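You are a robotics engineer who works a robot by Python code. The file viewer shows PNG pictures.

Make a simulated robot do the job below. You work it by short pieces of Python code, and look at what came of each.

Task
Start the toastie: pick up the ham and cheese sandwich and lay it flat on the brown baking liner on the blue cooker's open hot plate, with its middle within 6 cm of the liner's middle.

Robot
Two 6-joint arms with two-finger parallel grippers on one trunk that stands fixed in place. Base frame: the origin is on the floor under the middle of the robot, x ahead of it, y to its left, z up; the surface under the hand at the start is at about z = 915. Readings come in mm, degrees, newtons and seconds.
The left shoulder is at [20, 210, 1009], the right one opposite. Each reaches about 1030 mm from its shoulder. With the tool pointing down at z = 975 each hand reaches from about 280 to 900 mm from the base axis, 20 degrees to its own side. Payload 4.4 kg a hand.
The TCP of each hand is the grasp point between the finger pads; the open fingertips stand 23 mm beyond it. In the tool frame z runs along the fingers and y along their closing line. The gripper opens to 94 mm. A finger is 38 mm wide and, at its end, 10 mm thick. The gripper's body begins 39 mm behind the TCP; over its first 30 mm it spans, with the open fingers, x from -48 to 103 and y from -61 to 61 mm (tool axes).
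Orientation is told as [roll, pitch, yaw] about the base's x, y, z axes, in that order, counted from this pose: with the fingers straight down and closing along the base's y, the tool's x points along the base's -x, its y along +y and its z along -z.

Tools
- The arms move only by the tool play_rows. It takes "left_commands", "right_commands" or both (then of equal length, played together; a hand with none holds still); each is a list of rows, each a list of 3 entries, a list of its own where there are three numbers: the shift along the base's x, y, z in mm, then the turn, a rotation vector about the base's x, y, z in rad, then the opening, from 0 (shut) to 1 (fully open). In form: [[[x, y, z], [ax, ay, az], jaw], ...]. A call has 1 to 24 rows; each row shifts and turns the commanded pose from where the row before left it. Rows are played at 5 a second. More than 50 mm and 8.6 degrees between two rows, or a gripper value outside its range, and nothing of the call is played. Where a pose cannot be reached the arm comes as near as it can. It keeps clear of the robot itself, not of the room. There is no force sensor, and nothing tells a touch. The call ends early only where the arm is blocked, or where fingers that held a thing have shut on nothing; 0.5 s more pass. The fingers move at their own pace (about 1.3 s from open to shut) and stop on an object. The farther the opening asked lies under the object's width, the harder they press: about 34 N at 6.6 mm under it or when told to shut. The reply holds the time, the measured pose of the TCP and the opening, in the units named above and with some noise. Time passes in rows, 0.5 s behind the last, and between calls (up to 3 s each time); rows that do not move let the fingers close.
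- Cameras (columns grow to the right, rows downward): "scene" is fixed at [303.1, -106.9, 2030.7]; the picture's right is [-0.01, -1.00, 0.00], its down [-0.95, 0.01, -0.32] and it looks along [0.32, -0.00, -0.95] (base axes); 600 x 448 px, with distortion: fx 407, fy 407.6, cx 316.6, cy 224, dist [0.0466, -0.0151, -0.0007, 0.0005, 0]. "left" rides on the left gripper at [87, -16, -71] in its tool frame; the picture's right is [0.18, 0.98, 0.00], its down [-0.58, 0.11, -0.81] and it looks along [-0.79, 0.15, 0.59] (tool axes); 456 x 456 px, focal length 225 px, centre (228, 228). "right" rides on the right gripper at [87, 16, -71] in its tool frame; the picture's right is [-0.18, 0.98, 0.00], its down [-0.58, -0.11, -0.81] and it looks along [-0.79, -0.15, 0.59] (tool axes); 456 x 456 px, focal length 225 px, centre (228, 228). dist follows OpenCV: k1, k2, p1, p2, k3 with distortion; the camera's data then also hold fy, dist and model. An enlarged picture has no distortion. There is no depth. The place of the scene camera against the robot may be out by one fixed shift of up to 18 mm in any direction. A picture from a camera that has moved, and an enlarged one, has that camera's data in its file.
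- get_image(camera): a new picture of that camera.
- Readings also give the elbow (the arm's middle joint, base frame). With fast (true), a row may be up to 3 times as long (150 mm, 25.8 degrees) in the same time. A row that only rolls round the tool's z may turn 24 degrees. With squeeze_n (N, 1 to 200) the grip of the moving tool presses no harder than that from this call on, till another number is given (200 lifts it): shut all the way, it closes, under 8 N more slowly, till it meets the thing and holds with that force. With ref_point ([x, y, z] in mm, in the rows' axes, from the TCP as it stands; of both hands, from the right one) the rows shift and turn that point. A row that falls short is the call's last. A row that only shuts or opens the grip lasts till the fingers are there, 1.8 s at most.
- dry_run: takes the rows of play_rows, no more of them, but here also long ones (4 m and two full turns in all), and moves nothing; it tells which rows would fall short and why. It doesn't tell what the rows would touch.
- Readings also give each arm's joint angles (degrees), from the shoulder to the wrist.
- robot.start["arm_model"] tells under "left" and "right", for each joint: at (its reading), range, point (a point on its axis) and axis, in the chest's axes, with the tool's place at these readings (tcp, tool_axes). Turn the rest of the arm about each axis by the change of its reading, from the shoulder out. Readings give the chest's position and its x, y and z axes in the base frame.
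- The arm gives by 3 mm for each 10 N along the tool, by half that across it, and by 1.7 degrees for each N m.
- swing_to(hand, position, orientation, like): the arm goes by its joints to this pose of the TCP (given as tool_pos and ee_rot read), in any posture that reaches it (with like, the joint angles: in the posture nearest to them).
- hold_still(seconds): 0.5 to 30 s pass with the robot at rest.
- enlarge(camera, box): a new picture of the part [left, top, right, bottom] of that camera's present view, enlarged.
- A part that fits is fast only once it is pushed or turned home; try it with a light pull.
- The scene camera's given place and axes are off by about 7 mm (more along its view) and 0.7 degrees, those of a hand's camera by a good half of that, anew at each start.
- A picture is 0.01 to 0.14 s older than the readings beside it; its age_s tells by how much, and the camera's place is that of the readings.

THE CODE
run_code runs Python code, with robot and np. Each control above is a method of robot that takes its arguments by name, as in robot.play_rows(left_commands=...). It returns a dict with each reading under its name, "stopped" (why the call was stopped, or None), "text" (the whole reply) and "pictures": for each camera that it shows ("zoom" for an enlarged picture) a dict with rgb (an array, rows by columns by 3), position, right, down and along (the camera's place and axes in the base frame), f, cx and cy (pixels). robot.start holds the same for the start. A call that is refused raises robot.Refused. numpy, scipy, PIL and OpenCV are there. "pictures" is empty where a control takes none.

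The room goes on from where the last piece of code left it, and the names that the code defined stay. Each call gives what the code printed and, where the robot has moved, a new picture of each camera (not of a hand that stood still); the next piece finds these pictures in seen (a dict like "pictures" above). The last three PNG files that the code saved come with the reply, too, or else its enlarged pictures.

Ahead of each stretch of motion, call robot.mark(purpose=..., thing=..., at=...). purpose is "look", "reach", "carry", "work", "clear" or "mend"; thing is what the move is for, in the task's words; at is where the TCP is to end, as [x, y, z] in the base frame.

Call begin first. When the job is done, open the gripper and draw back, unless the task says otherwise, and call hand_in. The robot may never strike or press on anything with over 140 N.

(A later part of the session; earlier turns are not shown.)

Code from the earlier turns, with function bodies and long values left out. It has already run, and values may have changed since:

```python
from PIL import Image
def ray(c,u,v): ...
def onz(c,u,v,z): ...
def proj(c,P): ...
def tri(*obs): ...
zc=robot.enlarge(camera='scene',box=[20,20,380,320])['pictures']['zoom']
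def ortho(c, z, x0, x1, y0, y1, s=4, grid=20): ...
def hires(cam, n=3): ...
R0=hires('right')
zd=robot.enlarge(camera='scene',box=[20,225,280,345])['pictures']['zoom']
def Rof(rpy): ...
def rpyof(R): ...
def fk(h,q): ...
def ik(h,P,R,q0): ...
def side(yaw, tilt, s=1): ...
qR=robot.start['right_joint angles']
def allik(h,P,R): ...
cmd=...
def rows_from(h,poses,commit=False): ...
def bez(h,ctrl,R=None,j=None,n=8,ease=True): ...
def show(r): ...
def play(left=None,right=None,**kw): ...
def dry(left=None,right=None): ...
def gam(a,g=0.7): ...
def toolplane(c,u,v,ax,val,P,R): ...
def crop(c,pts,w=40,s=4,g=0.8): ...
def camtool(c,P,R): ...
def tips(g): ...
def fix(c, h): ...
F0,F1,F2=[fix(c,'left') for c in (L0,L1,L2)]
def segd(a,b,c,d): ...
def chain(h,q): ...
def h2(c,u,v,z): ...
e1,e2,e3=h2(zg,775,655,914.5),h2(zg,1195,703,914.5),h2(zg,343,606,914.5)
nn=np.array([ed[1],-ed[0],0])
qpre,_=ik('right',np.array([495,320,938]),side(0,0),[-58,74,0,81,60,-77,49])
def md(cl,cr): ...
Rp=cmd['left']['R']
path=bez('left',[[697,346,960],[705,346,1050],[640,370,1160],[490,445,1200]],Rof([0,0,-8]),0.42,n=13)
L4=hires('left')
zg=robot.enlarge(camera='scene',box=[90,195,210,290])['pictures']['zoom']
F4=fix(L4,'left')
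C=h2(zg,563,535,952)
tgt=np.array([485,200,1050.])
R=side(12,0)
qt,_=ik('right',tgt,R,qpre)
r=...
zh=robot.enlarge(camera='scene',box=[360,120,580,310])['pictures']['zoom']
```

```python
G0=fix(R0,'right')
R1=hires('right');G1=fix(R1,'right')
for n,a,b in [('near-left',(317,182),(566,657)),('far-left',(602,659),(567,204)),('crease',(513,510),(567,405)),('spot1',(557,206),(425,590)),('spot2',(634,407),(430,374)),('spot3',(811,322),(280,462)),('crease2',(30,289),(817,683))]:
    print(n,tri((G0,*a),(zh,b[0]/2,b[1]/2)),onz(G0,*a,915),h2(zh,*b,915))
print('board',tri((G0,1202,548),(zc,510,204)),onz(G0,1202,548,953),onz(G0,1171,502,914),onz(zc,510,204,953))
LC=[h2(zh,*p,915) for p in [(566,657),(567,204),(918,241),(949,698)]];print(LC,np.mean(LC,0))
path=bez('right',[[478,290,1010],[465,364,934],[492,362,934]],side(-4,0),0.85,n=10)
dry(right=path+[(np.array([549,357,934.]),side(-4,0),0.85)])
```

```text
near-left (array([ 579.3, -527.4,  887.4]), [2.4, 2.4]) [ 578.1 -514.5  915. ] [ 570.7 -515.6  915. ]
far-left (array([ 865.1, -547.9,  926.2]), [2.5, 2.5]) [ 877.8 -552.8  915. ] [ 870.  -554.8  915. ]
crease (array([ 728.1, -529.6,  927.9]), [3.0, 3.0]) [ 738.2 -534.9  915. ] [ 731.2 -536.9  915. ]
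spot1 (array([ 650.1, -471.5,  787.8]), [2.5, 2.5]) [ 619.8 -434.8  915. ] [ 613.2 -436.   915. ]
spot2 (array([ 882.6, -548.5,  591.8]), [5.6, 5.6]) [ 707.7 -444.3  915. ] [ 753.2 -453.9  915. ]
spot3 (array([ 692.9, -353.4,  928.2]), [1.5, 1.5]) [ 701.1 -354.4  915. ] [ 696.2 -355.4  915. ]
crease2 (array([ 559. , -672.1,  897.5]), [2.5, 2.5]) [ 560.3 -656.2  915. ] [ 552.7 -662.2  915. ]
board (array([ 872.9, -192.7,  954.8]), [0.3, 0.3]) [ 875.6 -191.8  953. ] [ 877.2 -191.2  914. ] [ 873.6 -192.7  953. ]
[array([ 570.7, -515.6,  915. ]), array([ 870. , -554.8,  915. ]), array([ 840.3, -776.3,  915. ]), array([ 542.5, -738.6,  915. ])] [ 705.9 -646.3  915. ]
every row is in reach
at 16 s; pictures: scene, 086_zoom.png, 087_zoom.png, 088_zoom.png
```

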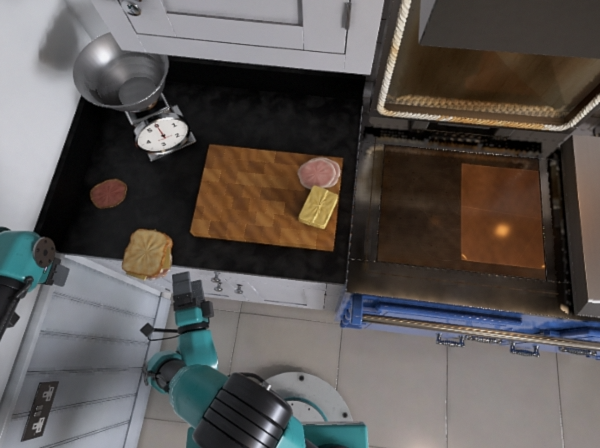

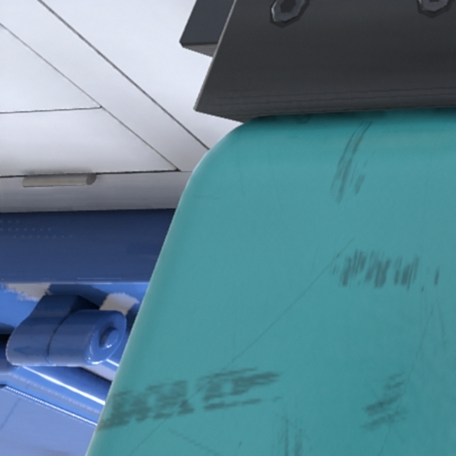

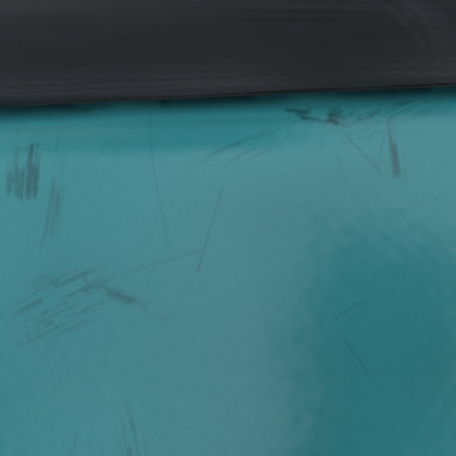

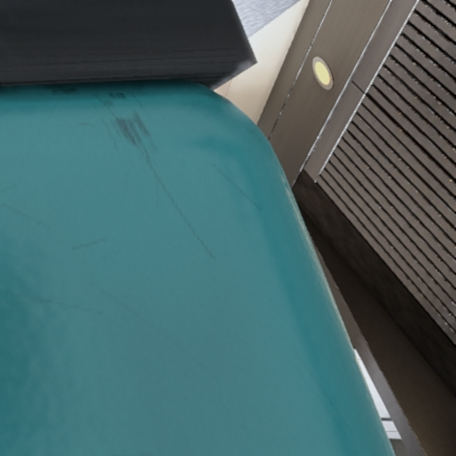

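```python
r=play(right=path)
R2=hires('right');G2=fix(R2,'right');gam(np.rot90(R2['rgb'][:900])).save('R2.png')
zi=robot.enlarge(camera='left',box=[70,0,250,180])['pictures']['zoom'];gam(zi['rgb']).resize((912,912),Image.BICUBIC).save('o1.png')
zj=robot.enlarge(camera='scene',box=[90,220,210,315])['pictures']['zoom']
Image.fromarray(zj['rgb']).resize((1200,894),Image.BICUBIC).save('o2.png')
```

```text
stopped: None
left [488.5, 443.0, 1200.5] [-0.2, 0.1, -8.0] 39.4 [3.4, 7.2, 0.0, 97.9, -20.7, 74.8, -6.0]
right [492.8, 362.6, 932.8] [90.2, 0.0, -93.6] 80.2 [-63.0, 76.0, 0.0, 78.8, 67.9, -81.5, 46.6]
at 19 s; pictures: scene, right, R2.png, o1.png, o2.png
```

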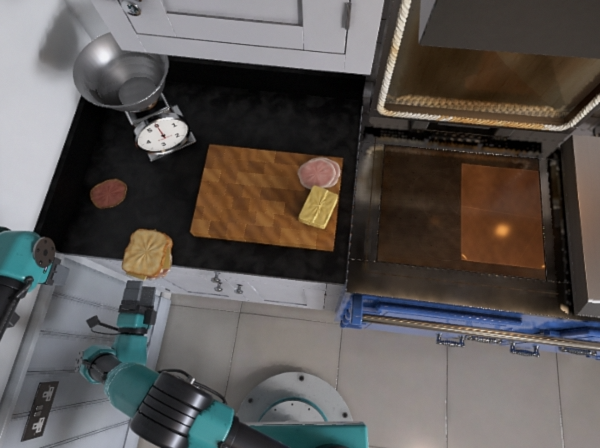

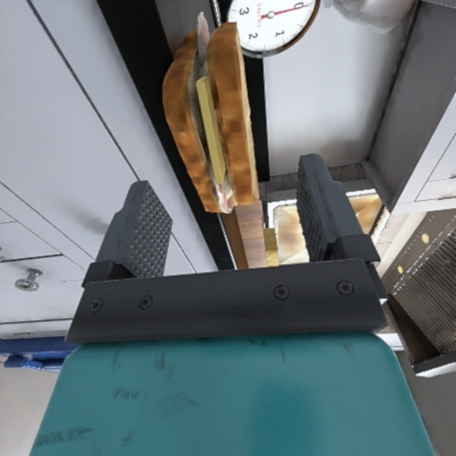

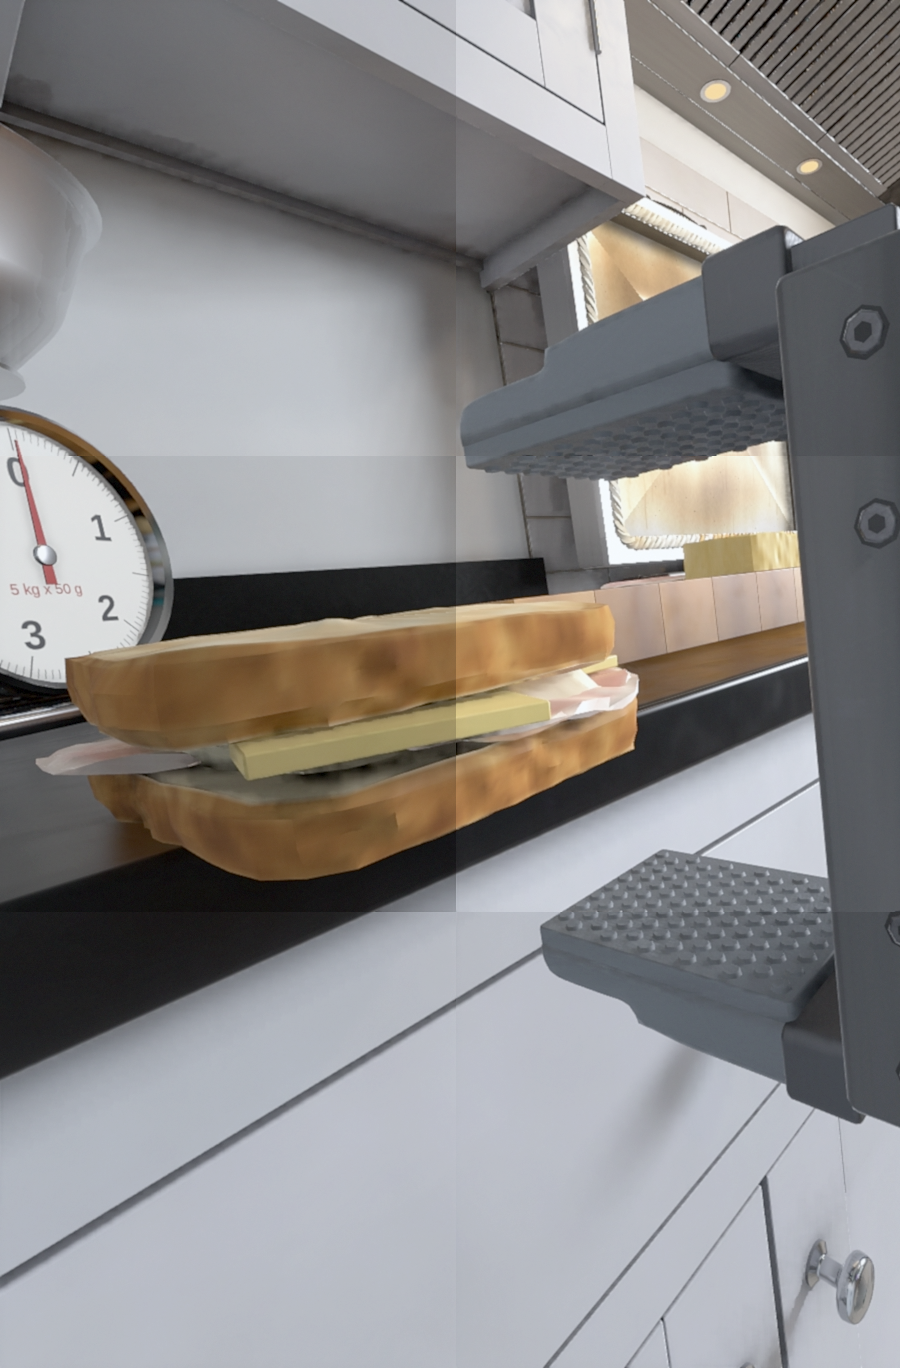

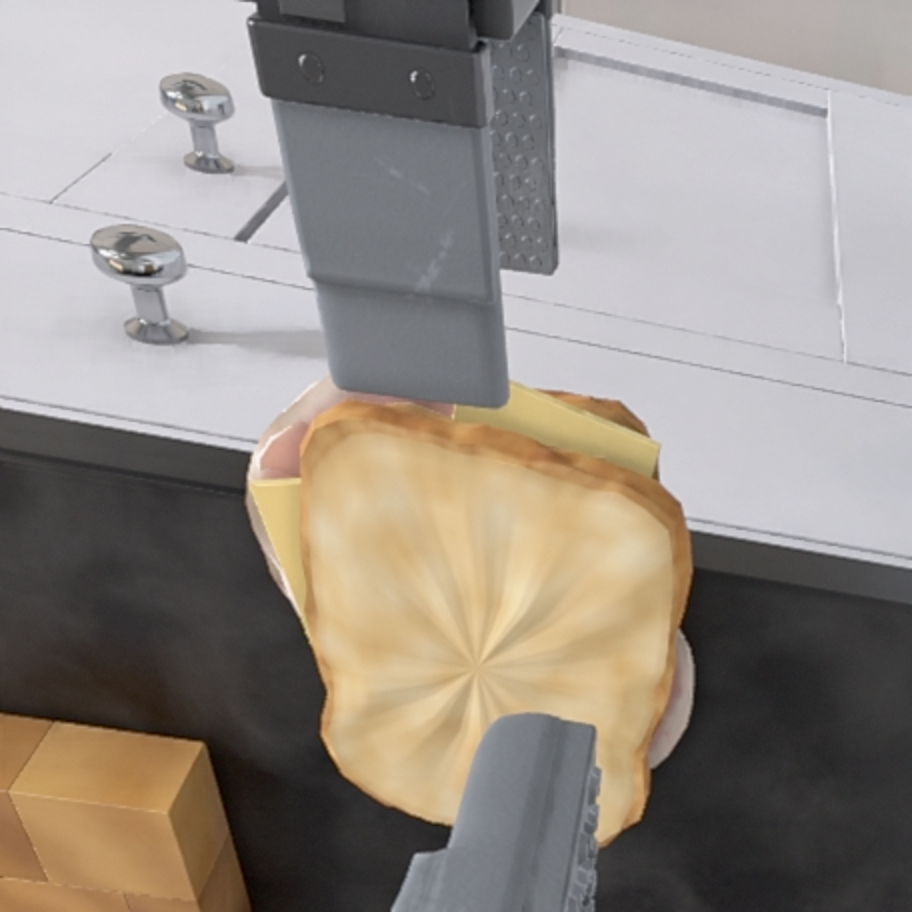

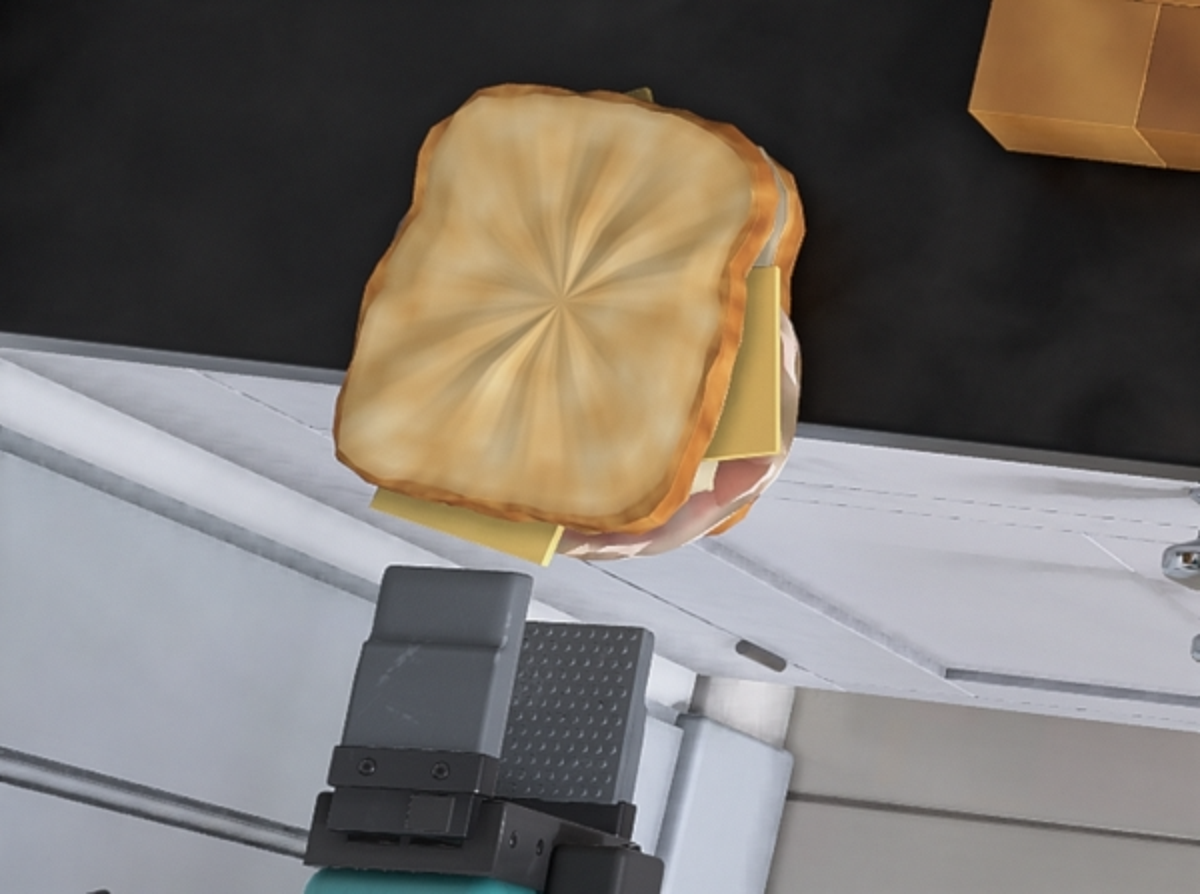

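```python
Pm=np.array(r['right_tool_pos']);Rm=Rof(r['right_ee_rot'])
print('lower pad tip right corner true',Pm+Rm@[-19,-40,23],'scene',h2(zj,645,628,893))
print('lower pad tip left corner true',Pm+Rm@[19,-40,23],'leftcam',h2(fix(zi,'left'),553,276,893))
print('edge scene',h2(zj,343,370,914.5),h2(zj,797,422,914.5))
def rr(x,y): return (1367-y,x)   # rotated picture -> mosaic
print('cheese1',tri((G2,*rr(549,700)),(F4,484,216),(zj,548/2,563/2)))
print('cheese2',tri((G2,*rr(246,752)),(F4,601,266),(zj,371/2,505/2)))
def onvert(c,u,v,P0,n):
    o,d=ray(c,u,v);return o+d*((P0-o)@n)/(d@n)
E=np.array([577,352,914.5])
print('edge heights',[onvert(G2,*rr(*p),E,nn) for p in [(0,905),(180,846),(645,708),(805,657)]])
print('bottom near',onvert(G2,*rr(500,808),E-38*nn,nn),'top near',onvert(G2,*rr(480,622),E-38*nn,nn))
```

```text
lower pad tip right corner true [514.7 342.2 892.9] scene [511.6 339.8 893. ]
lower pad tip left corner true [517.1 380.1 892.9] leftcam [518.5 378.4 893. ]
edge scene [586.2 429.8 914.5] [568.4 293.2 914.5]
cheese1 (array([527.3, 357.7, 927. ]), [1.2, 1.7, 2.7])
cheese2 (array([544.2, 409.6, 929.8]), [1.0, 1.9, 2.2])
edge heights [array([587.6, 434. , 907.8]), array([584.3, 408.5, 908.4]), array([566.7, 273. , 906.6]), array([552.1, 160.2, 906.8])]
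bottom near [540.4 365.5 904.8] top near [540.1 363.1 945. ]
at 19 s; pictures: none, as the robot has not moved
```

```python
robot.mark(purpose='reach',thing='ham and cheese sandwich',at=[550,358,930])
r=play(right=bez('right',[[550,358,930.5]],side(-7,0),0.72,n=6))
R3=hires('right');G3=fix(R3,'right');gam(np.rot90(R3['rgb'][:900])).save('R2.png')
zj=robot.enlarge(camera='scene',box=[90,220,210,315])['pictures']['zoom']
Image.fromarray(zj['rgb']).resize((1200,894),Image.BICUBIC).save('o2.png')
```

```text
stopped: None
left [488.5, 443.0, 1200.5] [-0.2, 0.1, -8.0] 39.4 [3.4, 7.2, 0.0, 97.9, -20.7, 74.8, -6.0]
right [550.6, 357.7, 931.5] [90.1, -0.1, -96.8] 67.8 [-58.5, 78.1, 0.0, 71.3, 66.8, -79.7, 42.1]
at 20 s; pictures: scene, right, R2.png, o2.png
```

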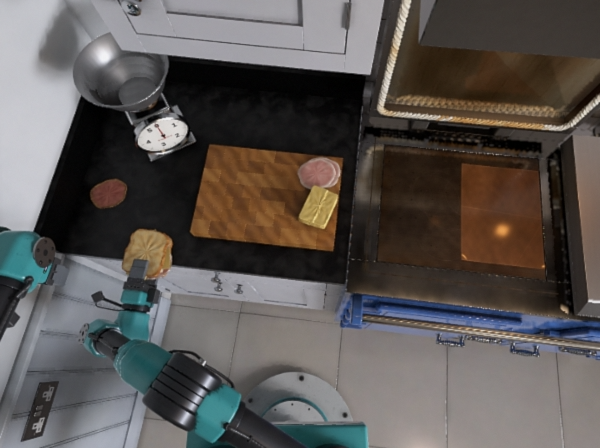

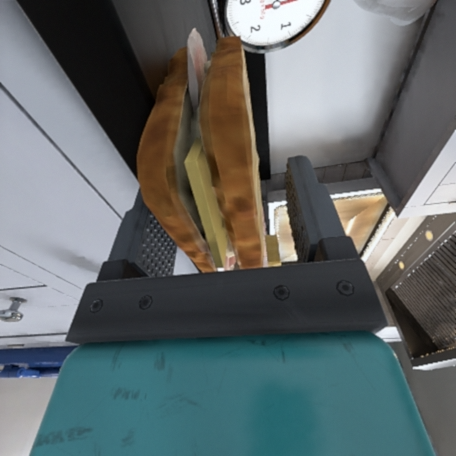

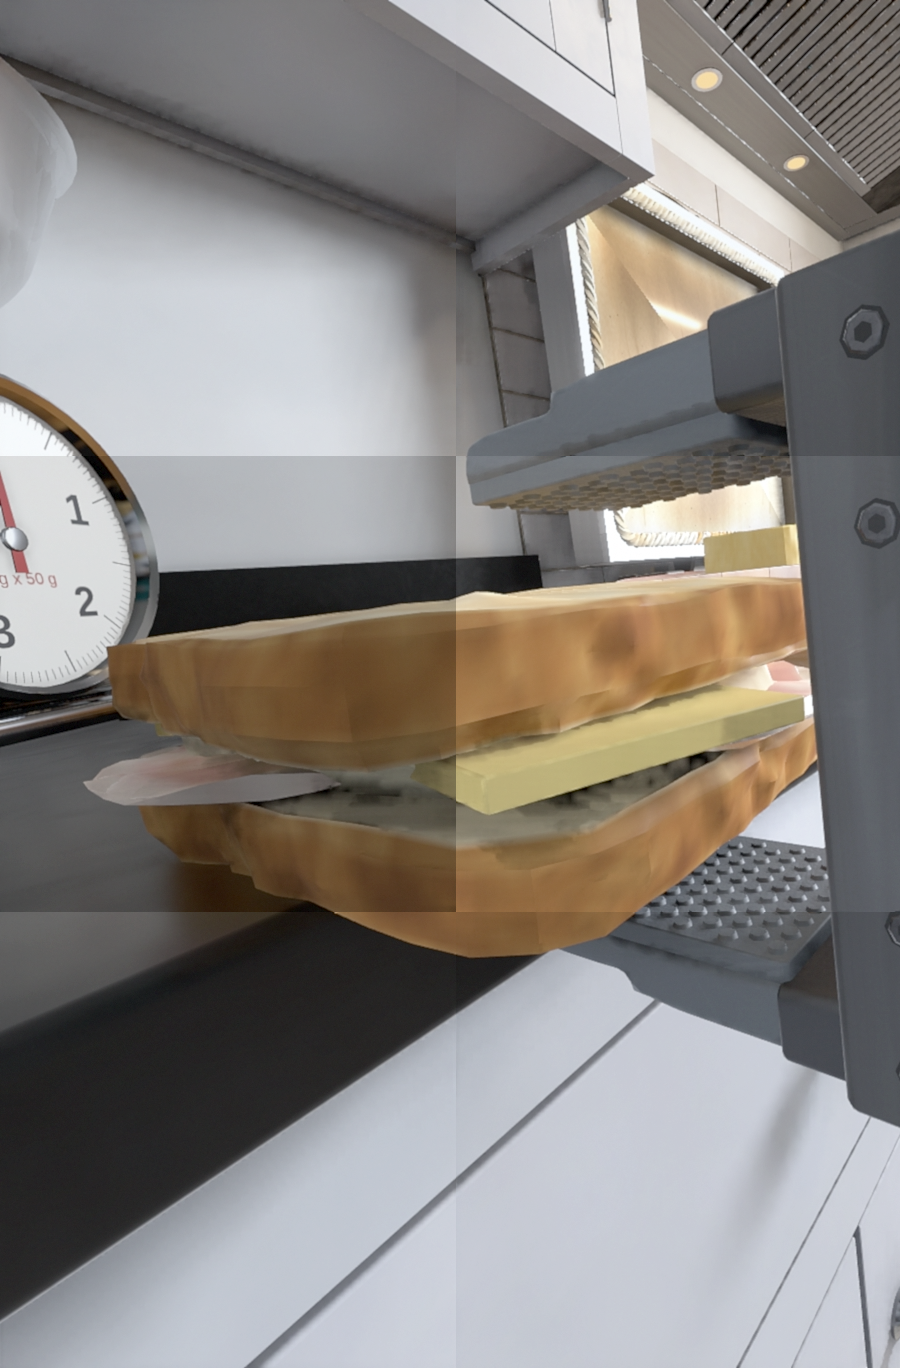

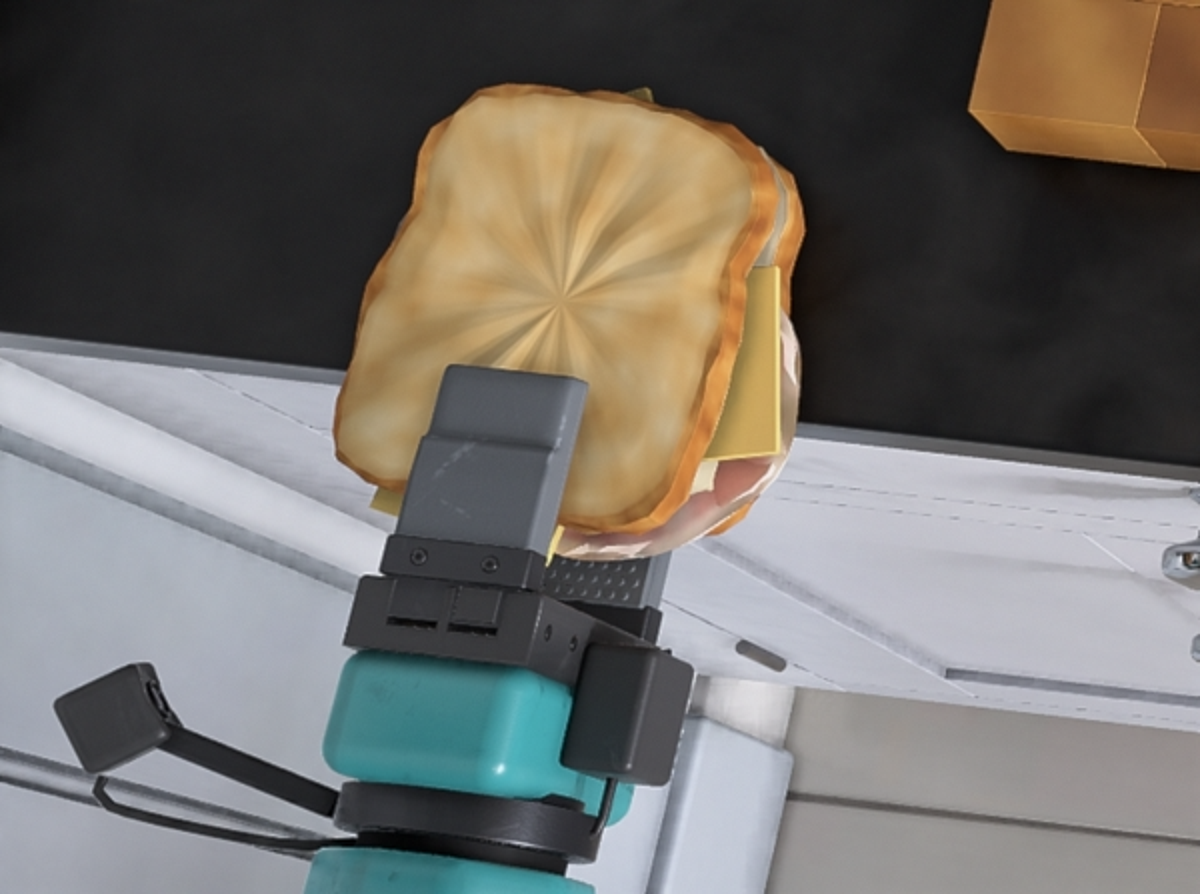

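```python
Rg=cmd['right']['R'];Pg=np.array([550,358,929.0])
r=play(right=[(Pg,Rg,0.58),(Pg,Rg,0.0),(Pg,Rg,0.0)],squeeze_n=12)
R4=hires('right');G4=fix(R4,'right');gam(np.rot90(R4['rgb'][:900])).save('R2.png')
```

```text
stopped: None
left [488.5, 443.0, 1200.5] [-0.2, 0.1, -8.1] 39.4 [3.4, 7.2, 0.0, 97.9, -20.7, 74.8, -6.0]
right [549.2, 358.2, 929.3] [90.3, -0.1, -96.8] 29.5 [-58.6, 78.3, 0.0, 71.3, 66.8, -79.8, 42.3]
at 24 s; pictures: scene, right, R2.png
```

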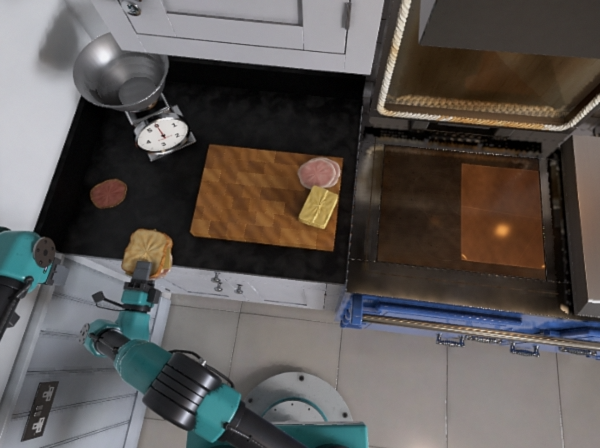

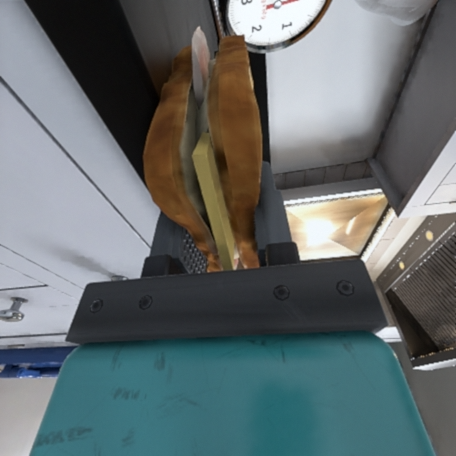

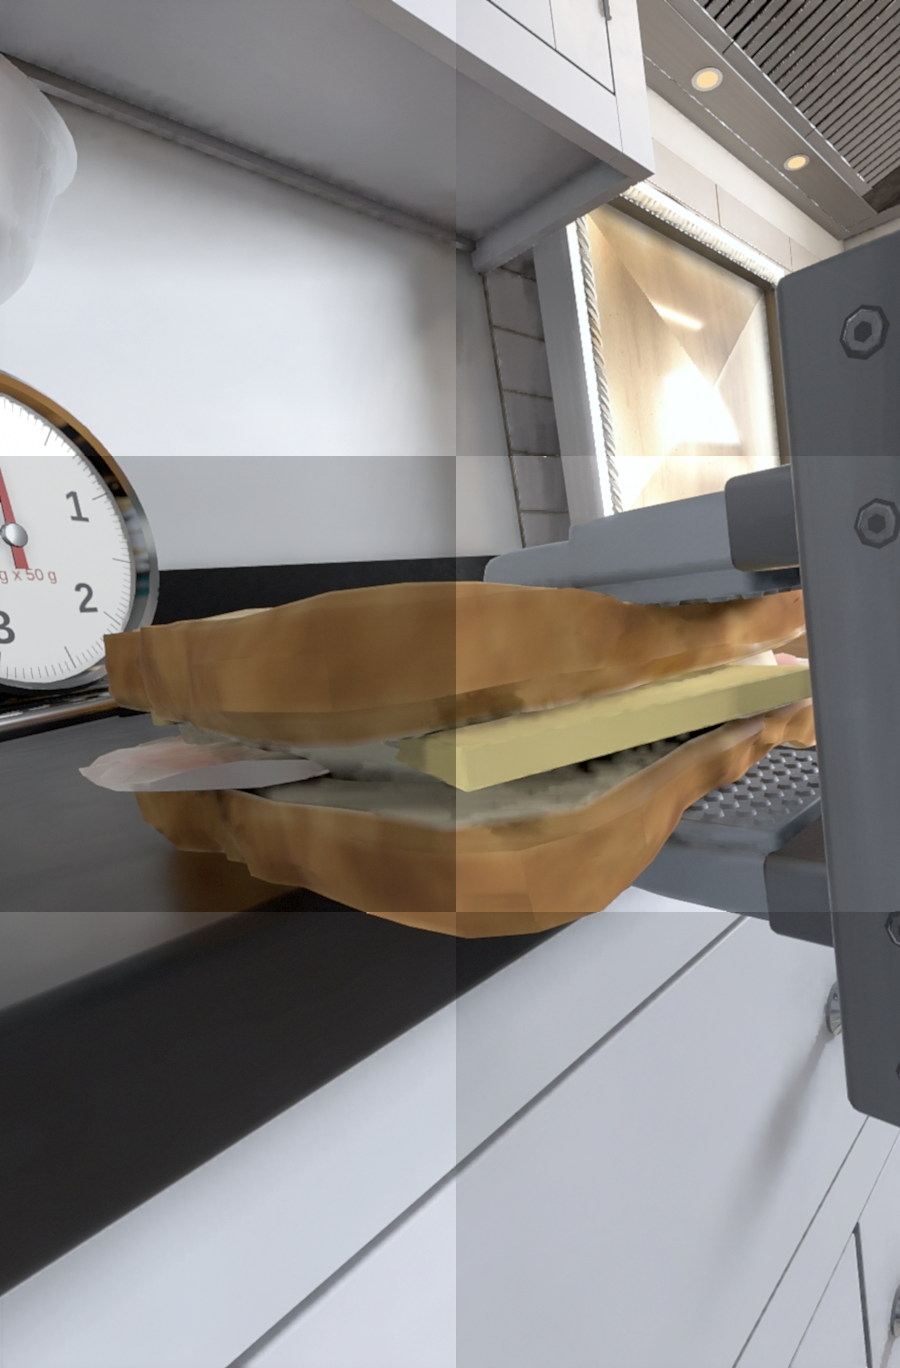

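```python
robot.mark(purpose='carry',thing='ham and cheese sandwich',at=[680,-642,975])
r=play(right=bez('right',[[550,358,975],[553,335,1005]],side(-6,0),0.0,n=5),squeeze_n=8)
R5=hires('right');G5=fix(R5,'right');gam(np.rot90(R5['rgb'][:900])).save('R2.png')
zj=robot.enlarge(camera='scene',box=[90,220,210,315])['pictures']['zoom']
Image.fromarray(zj['rgb']).resize((1200,894),Image.BICUBIC).save('o2.png')
```

```text
stopped: None
left [488.6, 443.1, 1200.4] [-0.2, 0.1, -8.1] 39.4 [3.4, 7.2, 0.0, 97.9, -20.7, 74.8, -6.0]
right [552.1, 336.6, 1005.6] [89.9, 0.0, -96.1] 28.6 [-58.5, 69.5, 0.0, 76.8, 67.2, -77.8, 39.1]
at 26 s; pictures: scene, right, R2.png, o2.png
```

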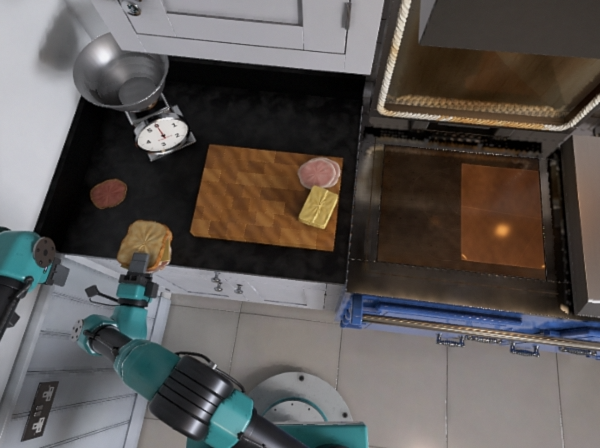

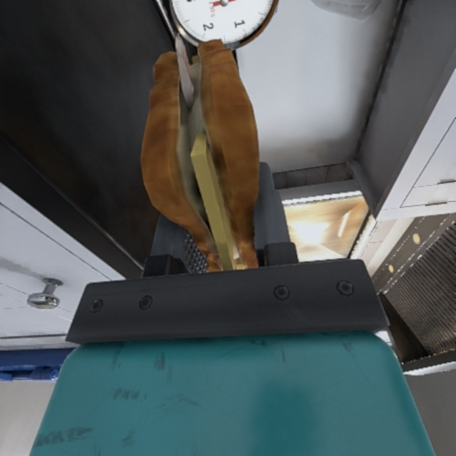

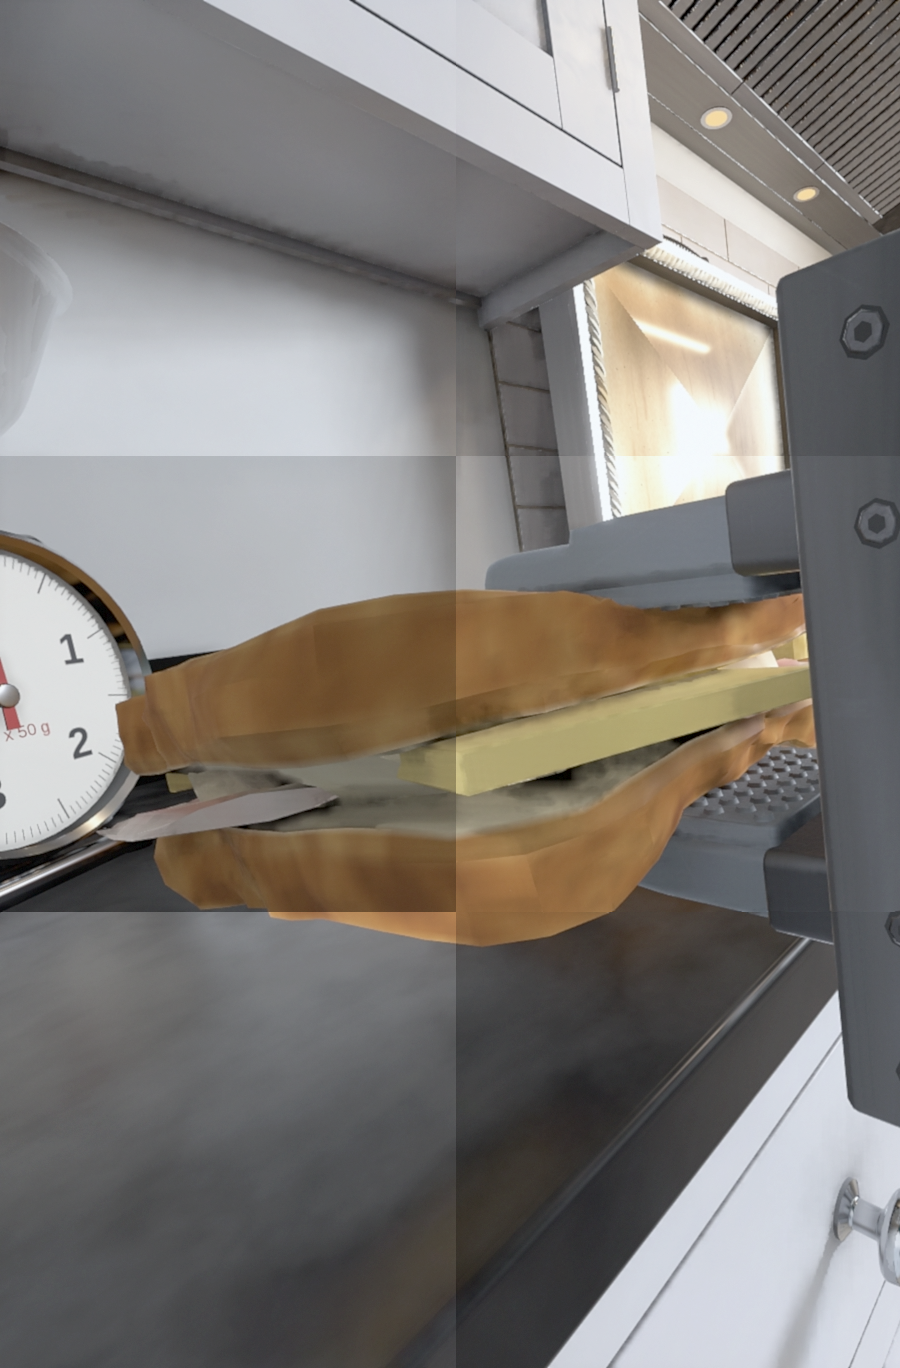

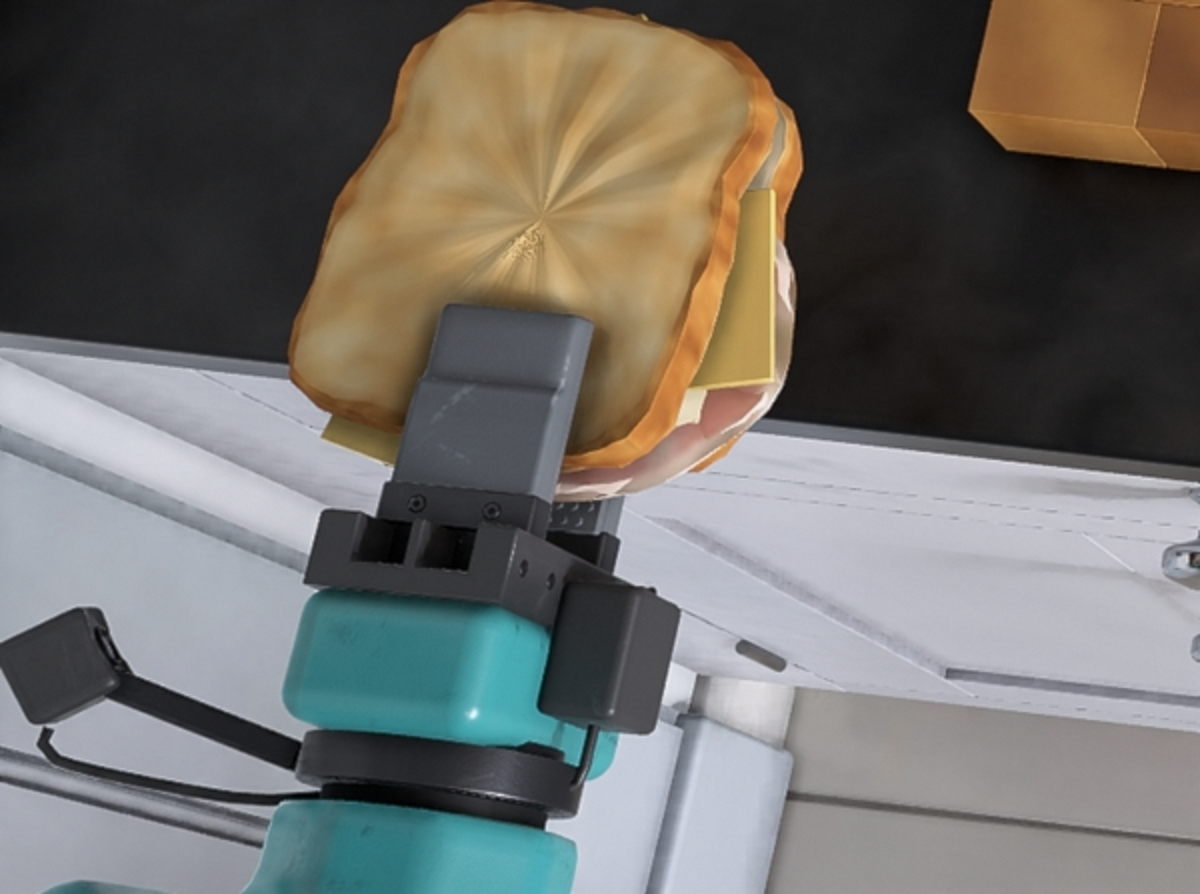

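```python
path=bez('right',[[556,270,1075],[530,-30,1075],[530,-330,1065],[612,-520,1048]],side(-7,10),0.0,n=24)
print(max(np.linalg.norm(x[0]) for x in rows_from('right',path)))
q=np.array(r['right_joint angles'])
ext=[(np.array([672,-641,1015.]),side(-7,22),0),(np.array([672,-641,975.]),side(-7,24),0),(np.array([670,-641,972.]),side(-7,32),0),(np.array([665,-640,972.]),side(-7,40),0),(np.array([620,-635,972.]),side(-7,42),0),(np.array([560,-625,1080.]),side(-7,42),0)]
for p,R,j in path[1::2]+ext:
    q,e=ik('right',p,R,q);c=chain('right',q);print(p,q,round(e,1),'fore end',c[3],'wrist',c[4])
dry(right=path[1::2]+ext)
```

```text
57.08991340803879
[ 553.2  321.7 1016. ] [-58.   67.2   0.   79.7  66.8 -77.5  39.9] 0.0 fore end [ 382.4  385.2 1071.5] wrist [ 377.2  340.3 1017.3]
[ 552.6  292.4 1030.3] [-57.   63.3   0.   84.9  66.2 -77.2  41.2] 0.0 fore end [ 382.6  357.4 1086.7] wrist [ 376.6  311.3 1033.6]
[ 550.5  241.6 1044.5] [-55.1  57.8   0.   93.3  64.5 -77.   44.2] 0.0 fore end [ 381.7  309.5 1100.9] wrist [ 374.7  260.7 1050.3]
[ 547.4  167.2 1055.9] [-51.7  50.9   0.  104.4  61.2 -76.9  48.6] 0.0 fore end [ 379.8  238.8 1111.3] wrist [ 371.7  186.5 1064.7]
[ 544.3   71.7 1063.3] [-46.1  43.    0.  116.6  55.7 -76.6  53.4] 0.0 fore end [ 378.   147.3 1117.3] wrist [ 368.8   91.3 1075.3]
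[ 543.1  -37.8 1066.4] [-37.4  34.8   0.  127.8  47.1 -75.4  57.4] 0.0 fore end [ 377.9   40.9 1119.7] wrist [ 367.9  -17.8 1081.9]
[ 545.6 -151.9 1066.1] [-24.9  26.8   0.  135.6  35.1 -71.9  60. ] 0.0 fore end [ 381.6  -71.3 1120. ] wrist [ 370.8 -131.6 1084.9]
[ 553.3 -260.6 1063.3] [-10.2  20.7   0.  138.1  20.8 -65.6  62.6] 0.0 fore end [ 390.2 -178.3 1117.6] wrist [ 378.9 -240.1 1085.3]
[ 566.1 -355.9 1059.2] [  3.4  17.9   0.  135.7   6.8 -58.5  67. ] 0.0 fore end [ 403.7 -271.  1111.5] wrist [ 392.1 -335.1 1084.2]
[ 582.4 -432.1 1054.7] [ 13.3  18.1   0.  130.7  -4.7 -52.8  72.5] 0.0 fore end [ 420.2 -344.7 1103.3] wrist [ 408.8 -411.1 1082.2]
[ 599.1 -487.  1050.8] [ 19.5  19.6   0.  125.3 -12.8 -48.9  77.3] 0.0 fore end [ 436.8 -397.8 1095.5] wrist [ 425.8 -465.8 1080.2]
[ 612. -520. 1048.] [ 22.7  21.1   0.  121.3 -17.4 -46.5  80.6] 0.0 fore end [ 449.5 -429.9 1090.1] wrist [ 439.  -498.7 1078.7]
[ 672. -641. 1015.] [ 31.3  29.8   0.  100.4 -38.5 -26.5  99. ] 0.0 fore end [ 513.5 -551.3 1071.1] wrist [ 509.1 -621.  1081.3]
[ 672. -641.  975.] [ 32.   32.8   0.  100.4 -36.9 -27.1  96.6] 0.0 fore end [ 516.8 -551.3 1039.6] wrist [ 511.5 -621.3 1047. ]
[ 670. -641.  972.] [ 31.5  32.1   0.   99.2 -42.3 -17.5 102.2] 0.0 fore end [ 521.6 -553.3 1053.2] wrist [ 521.  -622.7 1065.8]
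[ 665. -640.  972.] [ 32.   31.2   0.   99.2 -58.   -9.6 117.4] 0.0 fore end [ 517.3 -558.7 1060.9] wrist [ 530.4 -623.5 1085.8]
[ 620. -635.  972.] [ 33.3  27.1   0.  105.8 -55.2 -10.  113.5] 0.0 fore end [ 478.6 -552.4 1069.5] wrist [ 489.4 -619.  1090.4]
[ 560. -625. 1080.] [ 38.1  13.5   0.  112.7 -97.  -12.1 152.9] 0.0 fore end [ 391.6 -571.9 1151.7] wrist [ 429.4 -609.  1198.4]
every row is in reach
at 26 s; pictures: scene
```

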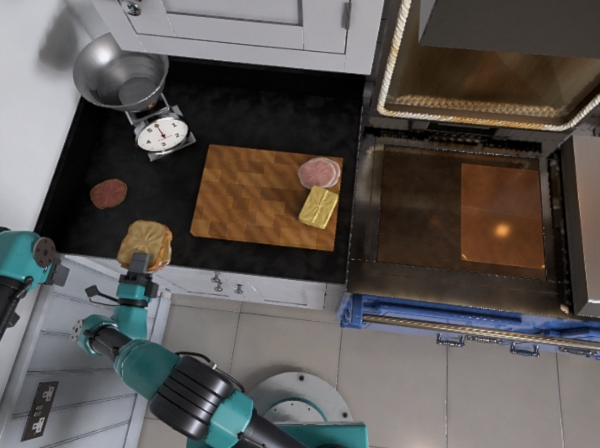

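```python
def trap(h,ctrl,R,j,n,ramp=4):
    d=bez(h,ctrl,R,j,n=600,ease=False);P=np.array([cmd[h]['P']]+[x[0] for x in d]);s=np.cumsum(np.linalg.norm(np.diff(P,axis=0),axis=1))
    v=np.array([min(1,(k+0.7)/ramp,(n-k-0.3)/ramp) for k in range(n)]);t=np.cumsum(v)/v.sum()*s[-1]
    return [d[min(599,int(np.searchsorted(s,x-1e-6)))] for x in t]
path=trap('right',[[556,270,1075],[535,-30,1075],[535,-330,1065],[612,-520,1048]],side(-5,8),0.0,24,ramp=5)
print([round(np.linalg.norm(x[0])) for x in rows_from('right',path)])
r=play(right=path)
R6=hires('right');G6=fix(R6,'right');gam(np.rot90(R6['rgb'][:1100])).save('R2.png');r6=r
```

```text
[7, 15, 25, 33, 42, 45, 45, 46, 45, 45, 44, 45, 45, 45, 45, 44, 45, 44, 46, 41, 34, 24, 15, 6]
stopped: None
left [488.5, 443.0, 1200.5] [-0.2, 0.1, -8.1] 39.4 [3.4, 7.2, 0.0, 97.9, -20.7, 74.8, -6.0]
right [611.7, -521.0, 1048.1] [82.1, -0.1, -94.9] 28.8 [23.8, 21.8, 0.0, 121.8, -21.7, -49.7, 82.6]
at 31 s; pictures: scene, right, R2.png
```

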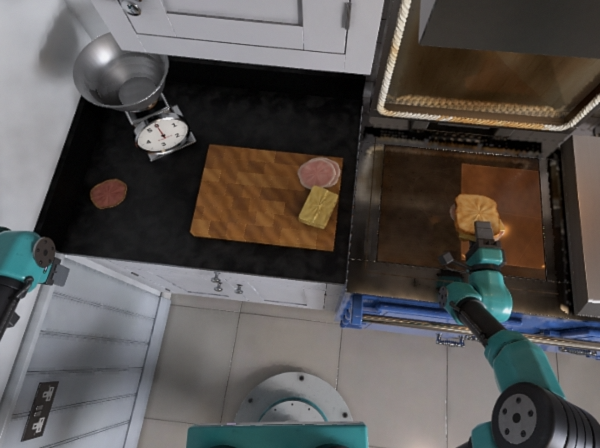

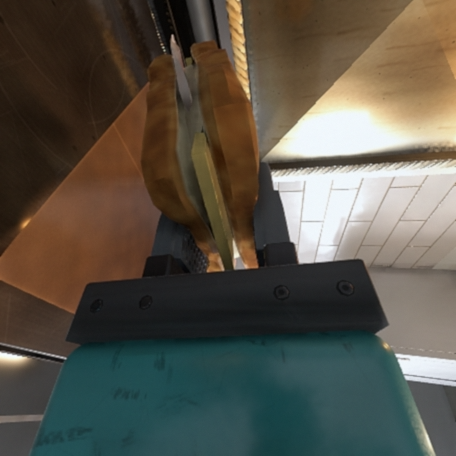

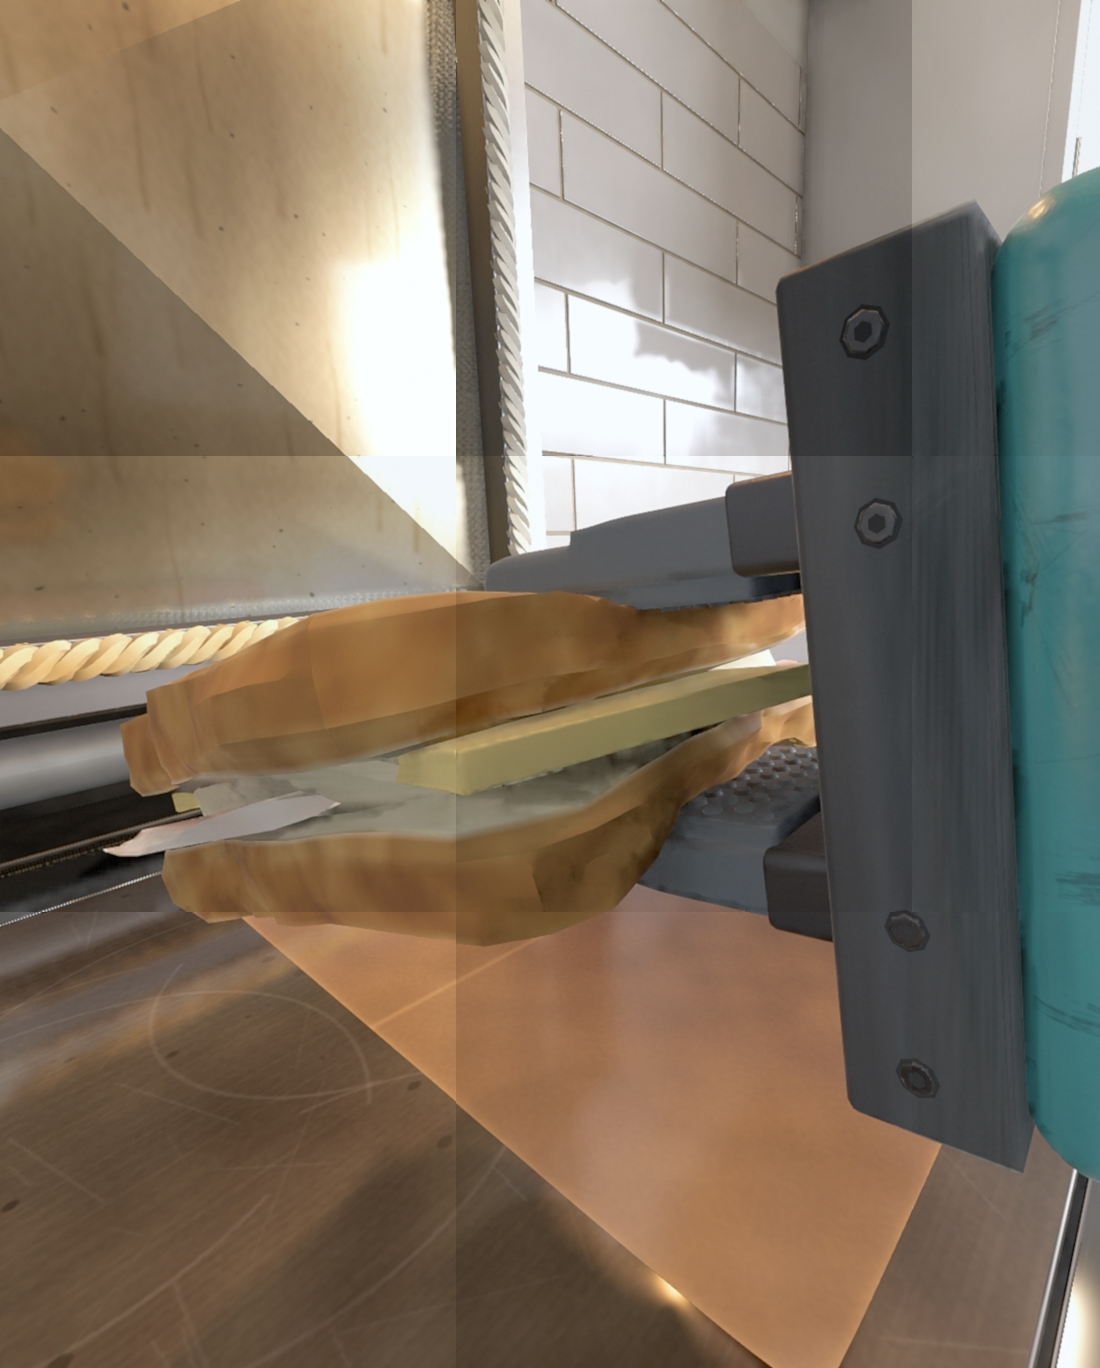

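```python
for n,a,b,c in [('crease',(373,1026),(513,510),(567,405)),('corner',(822,1407),(317,182),(566,657)),('spotA',(415,1085),(493,457),(558,454)),('spotB',(444,1142),(480,415),(549,489))]:
    print(n,tri((G6,*rr(*a)),(G0,*b)),tri((G6,*rr(*a)),(zh,c[0]/2,c[1]/2)),tri((R6,*rr(*a)),(R0,*b)))
zk=robot.enlarge(camera='scene',box=[420,180,540,275])['pictures']['zoom']
Image.fromarray(zk['rgb']).resize((1200,894),Image.BICUBIC).save('o2.png')
Pm=np.array(r['right_tool_pos']);Rm=Rof(r['right_ee_rot'])
print([2*proj(zk,Pm+Rm@np.array(p)) for p in [(19,22,23),(-19,22,23)]])
```

```text
crease (array([ 739.1, -536. ,  913.6]), [0.2, 0.2]) (array([ 729. , -532.2,  922.1]), [2.0, 2.0]) (array([ 757.1, -552.3,  894.6]), [1.7, 1.7])
corner (array([ 577.3, -511.2,  921.4]), [0.2, 0.2]) (array([ 578. , -523.7,  896.9]), [3.2, 3.2]) (array([ 589.4, -561.3,  840.4]), [3.4, 3.4])
spotA (array([ 704.1, -524.6,  916.4]), [0.6, 0.6]) (array([ 696.1, -521.9,  924.5]), [1.8, 1.8]) (array([ 721.2, -541.9,  894.7]), [2.1, 2.1])
spotB (array([ 681.1, -515.6,  917.4]), [0.5, 0.5]) (array([ 672.9, -512.4,  927. ]), [2.0, 2.0]) (array([ 698. , -534. ,  892.6]), [1.9, 1.9])
[array([546.8, 363.8]), array([691. , 373.3])]
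at 31 s; pictures: o2.png
```

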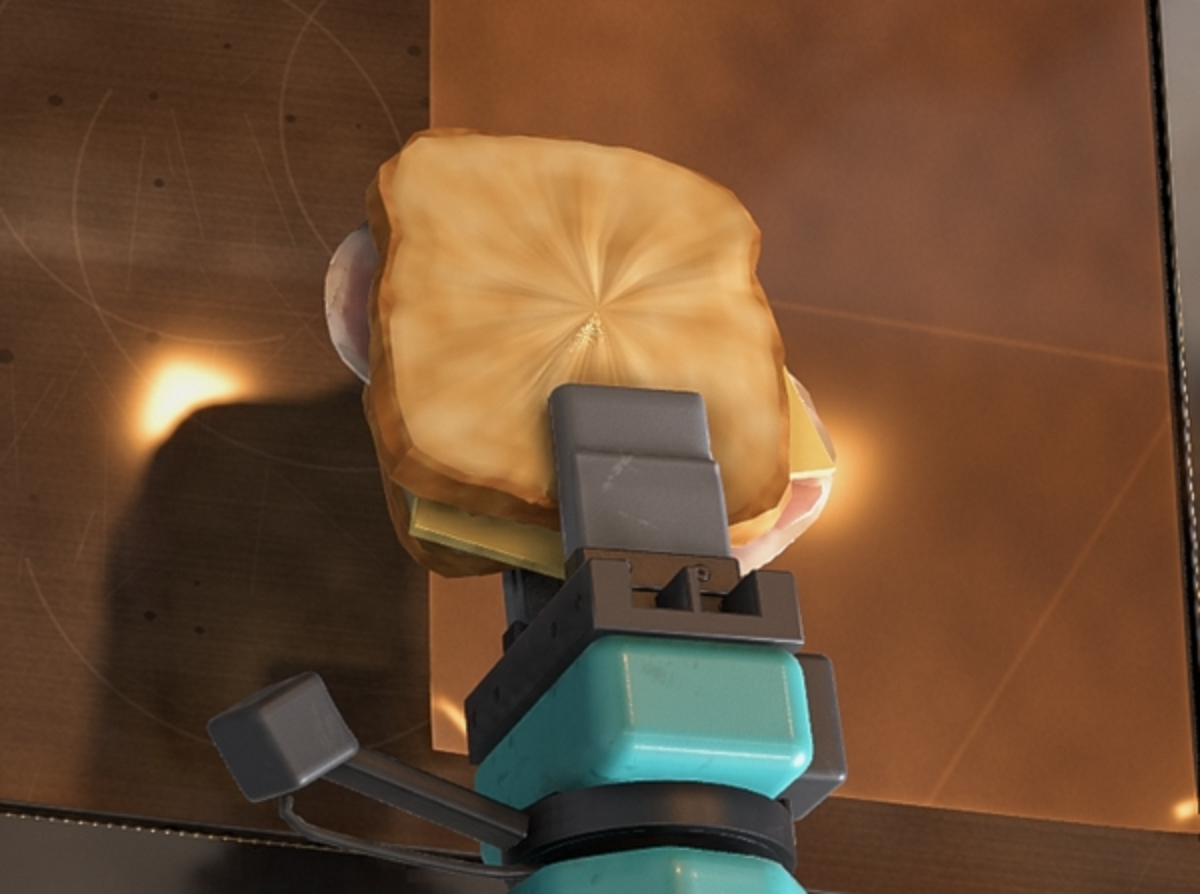

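```python
r=play(right=bez('right',[[660,-620,1045],[682,-641,1010]],side(-5,19),0.0,n=8))
R7=hires('right');G7=fix(R7,'right');gam(np.rot90(R7['rgb'][:1100])).save('R2.png');r7=r
zk=robot.enlarge(camera='scene',box=[440,160,590,280])['pictures']['zoom']
Image.fromarray(zk['rgb']).resize((1200,894),Image.BICUBIC).save('o2.png')
Image.fromarray(np.hstack([np.array(gam(ortho(c,915,600,920,-700,-460,s=2))) for c in (G0,G6,G7)])).save('o1.png')
```

```text
stopped: None
left [488.5, 443.0, 1200.5] [-0.2, 0.1, -8.1] 39.4 [3.4, 7.2, 0.0, 97.9, -20.7, 74.8, -6.0]
right [681.7, -639.3, 1009.9] [70.8, 0.2, -94.9] 28.8 [32.0, 31.7, 0.0, 99.6, -41.8, -30.6, 100.8]
at 33 s; pictures: scene, right, R2.png, o2.png, o1.png
```

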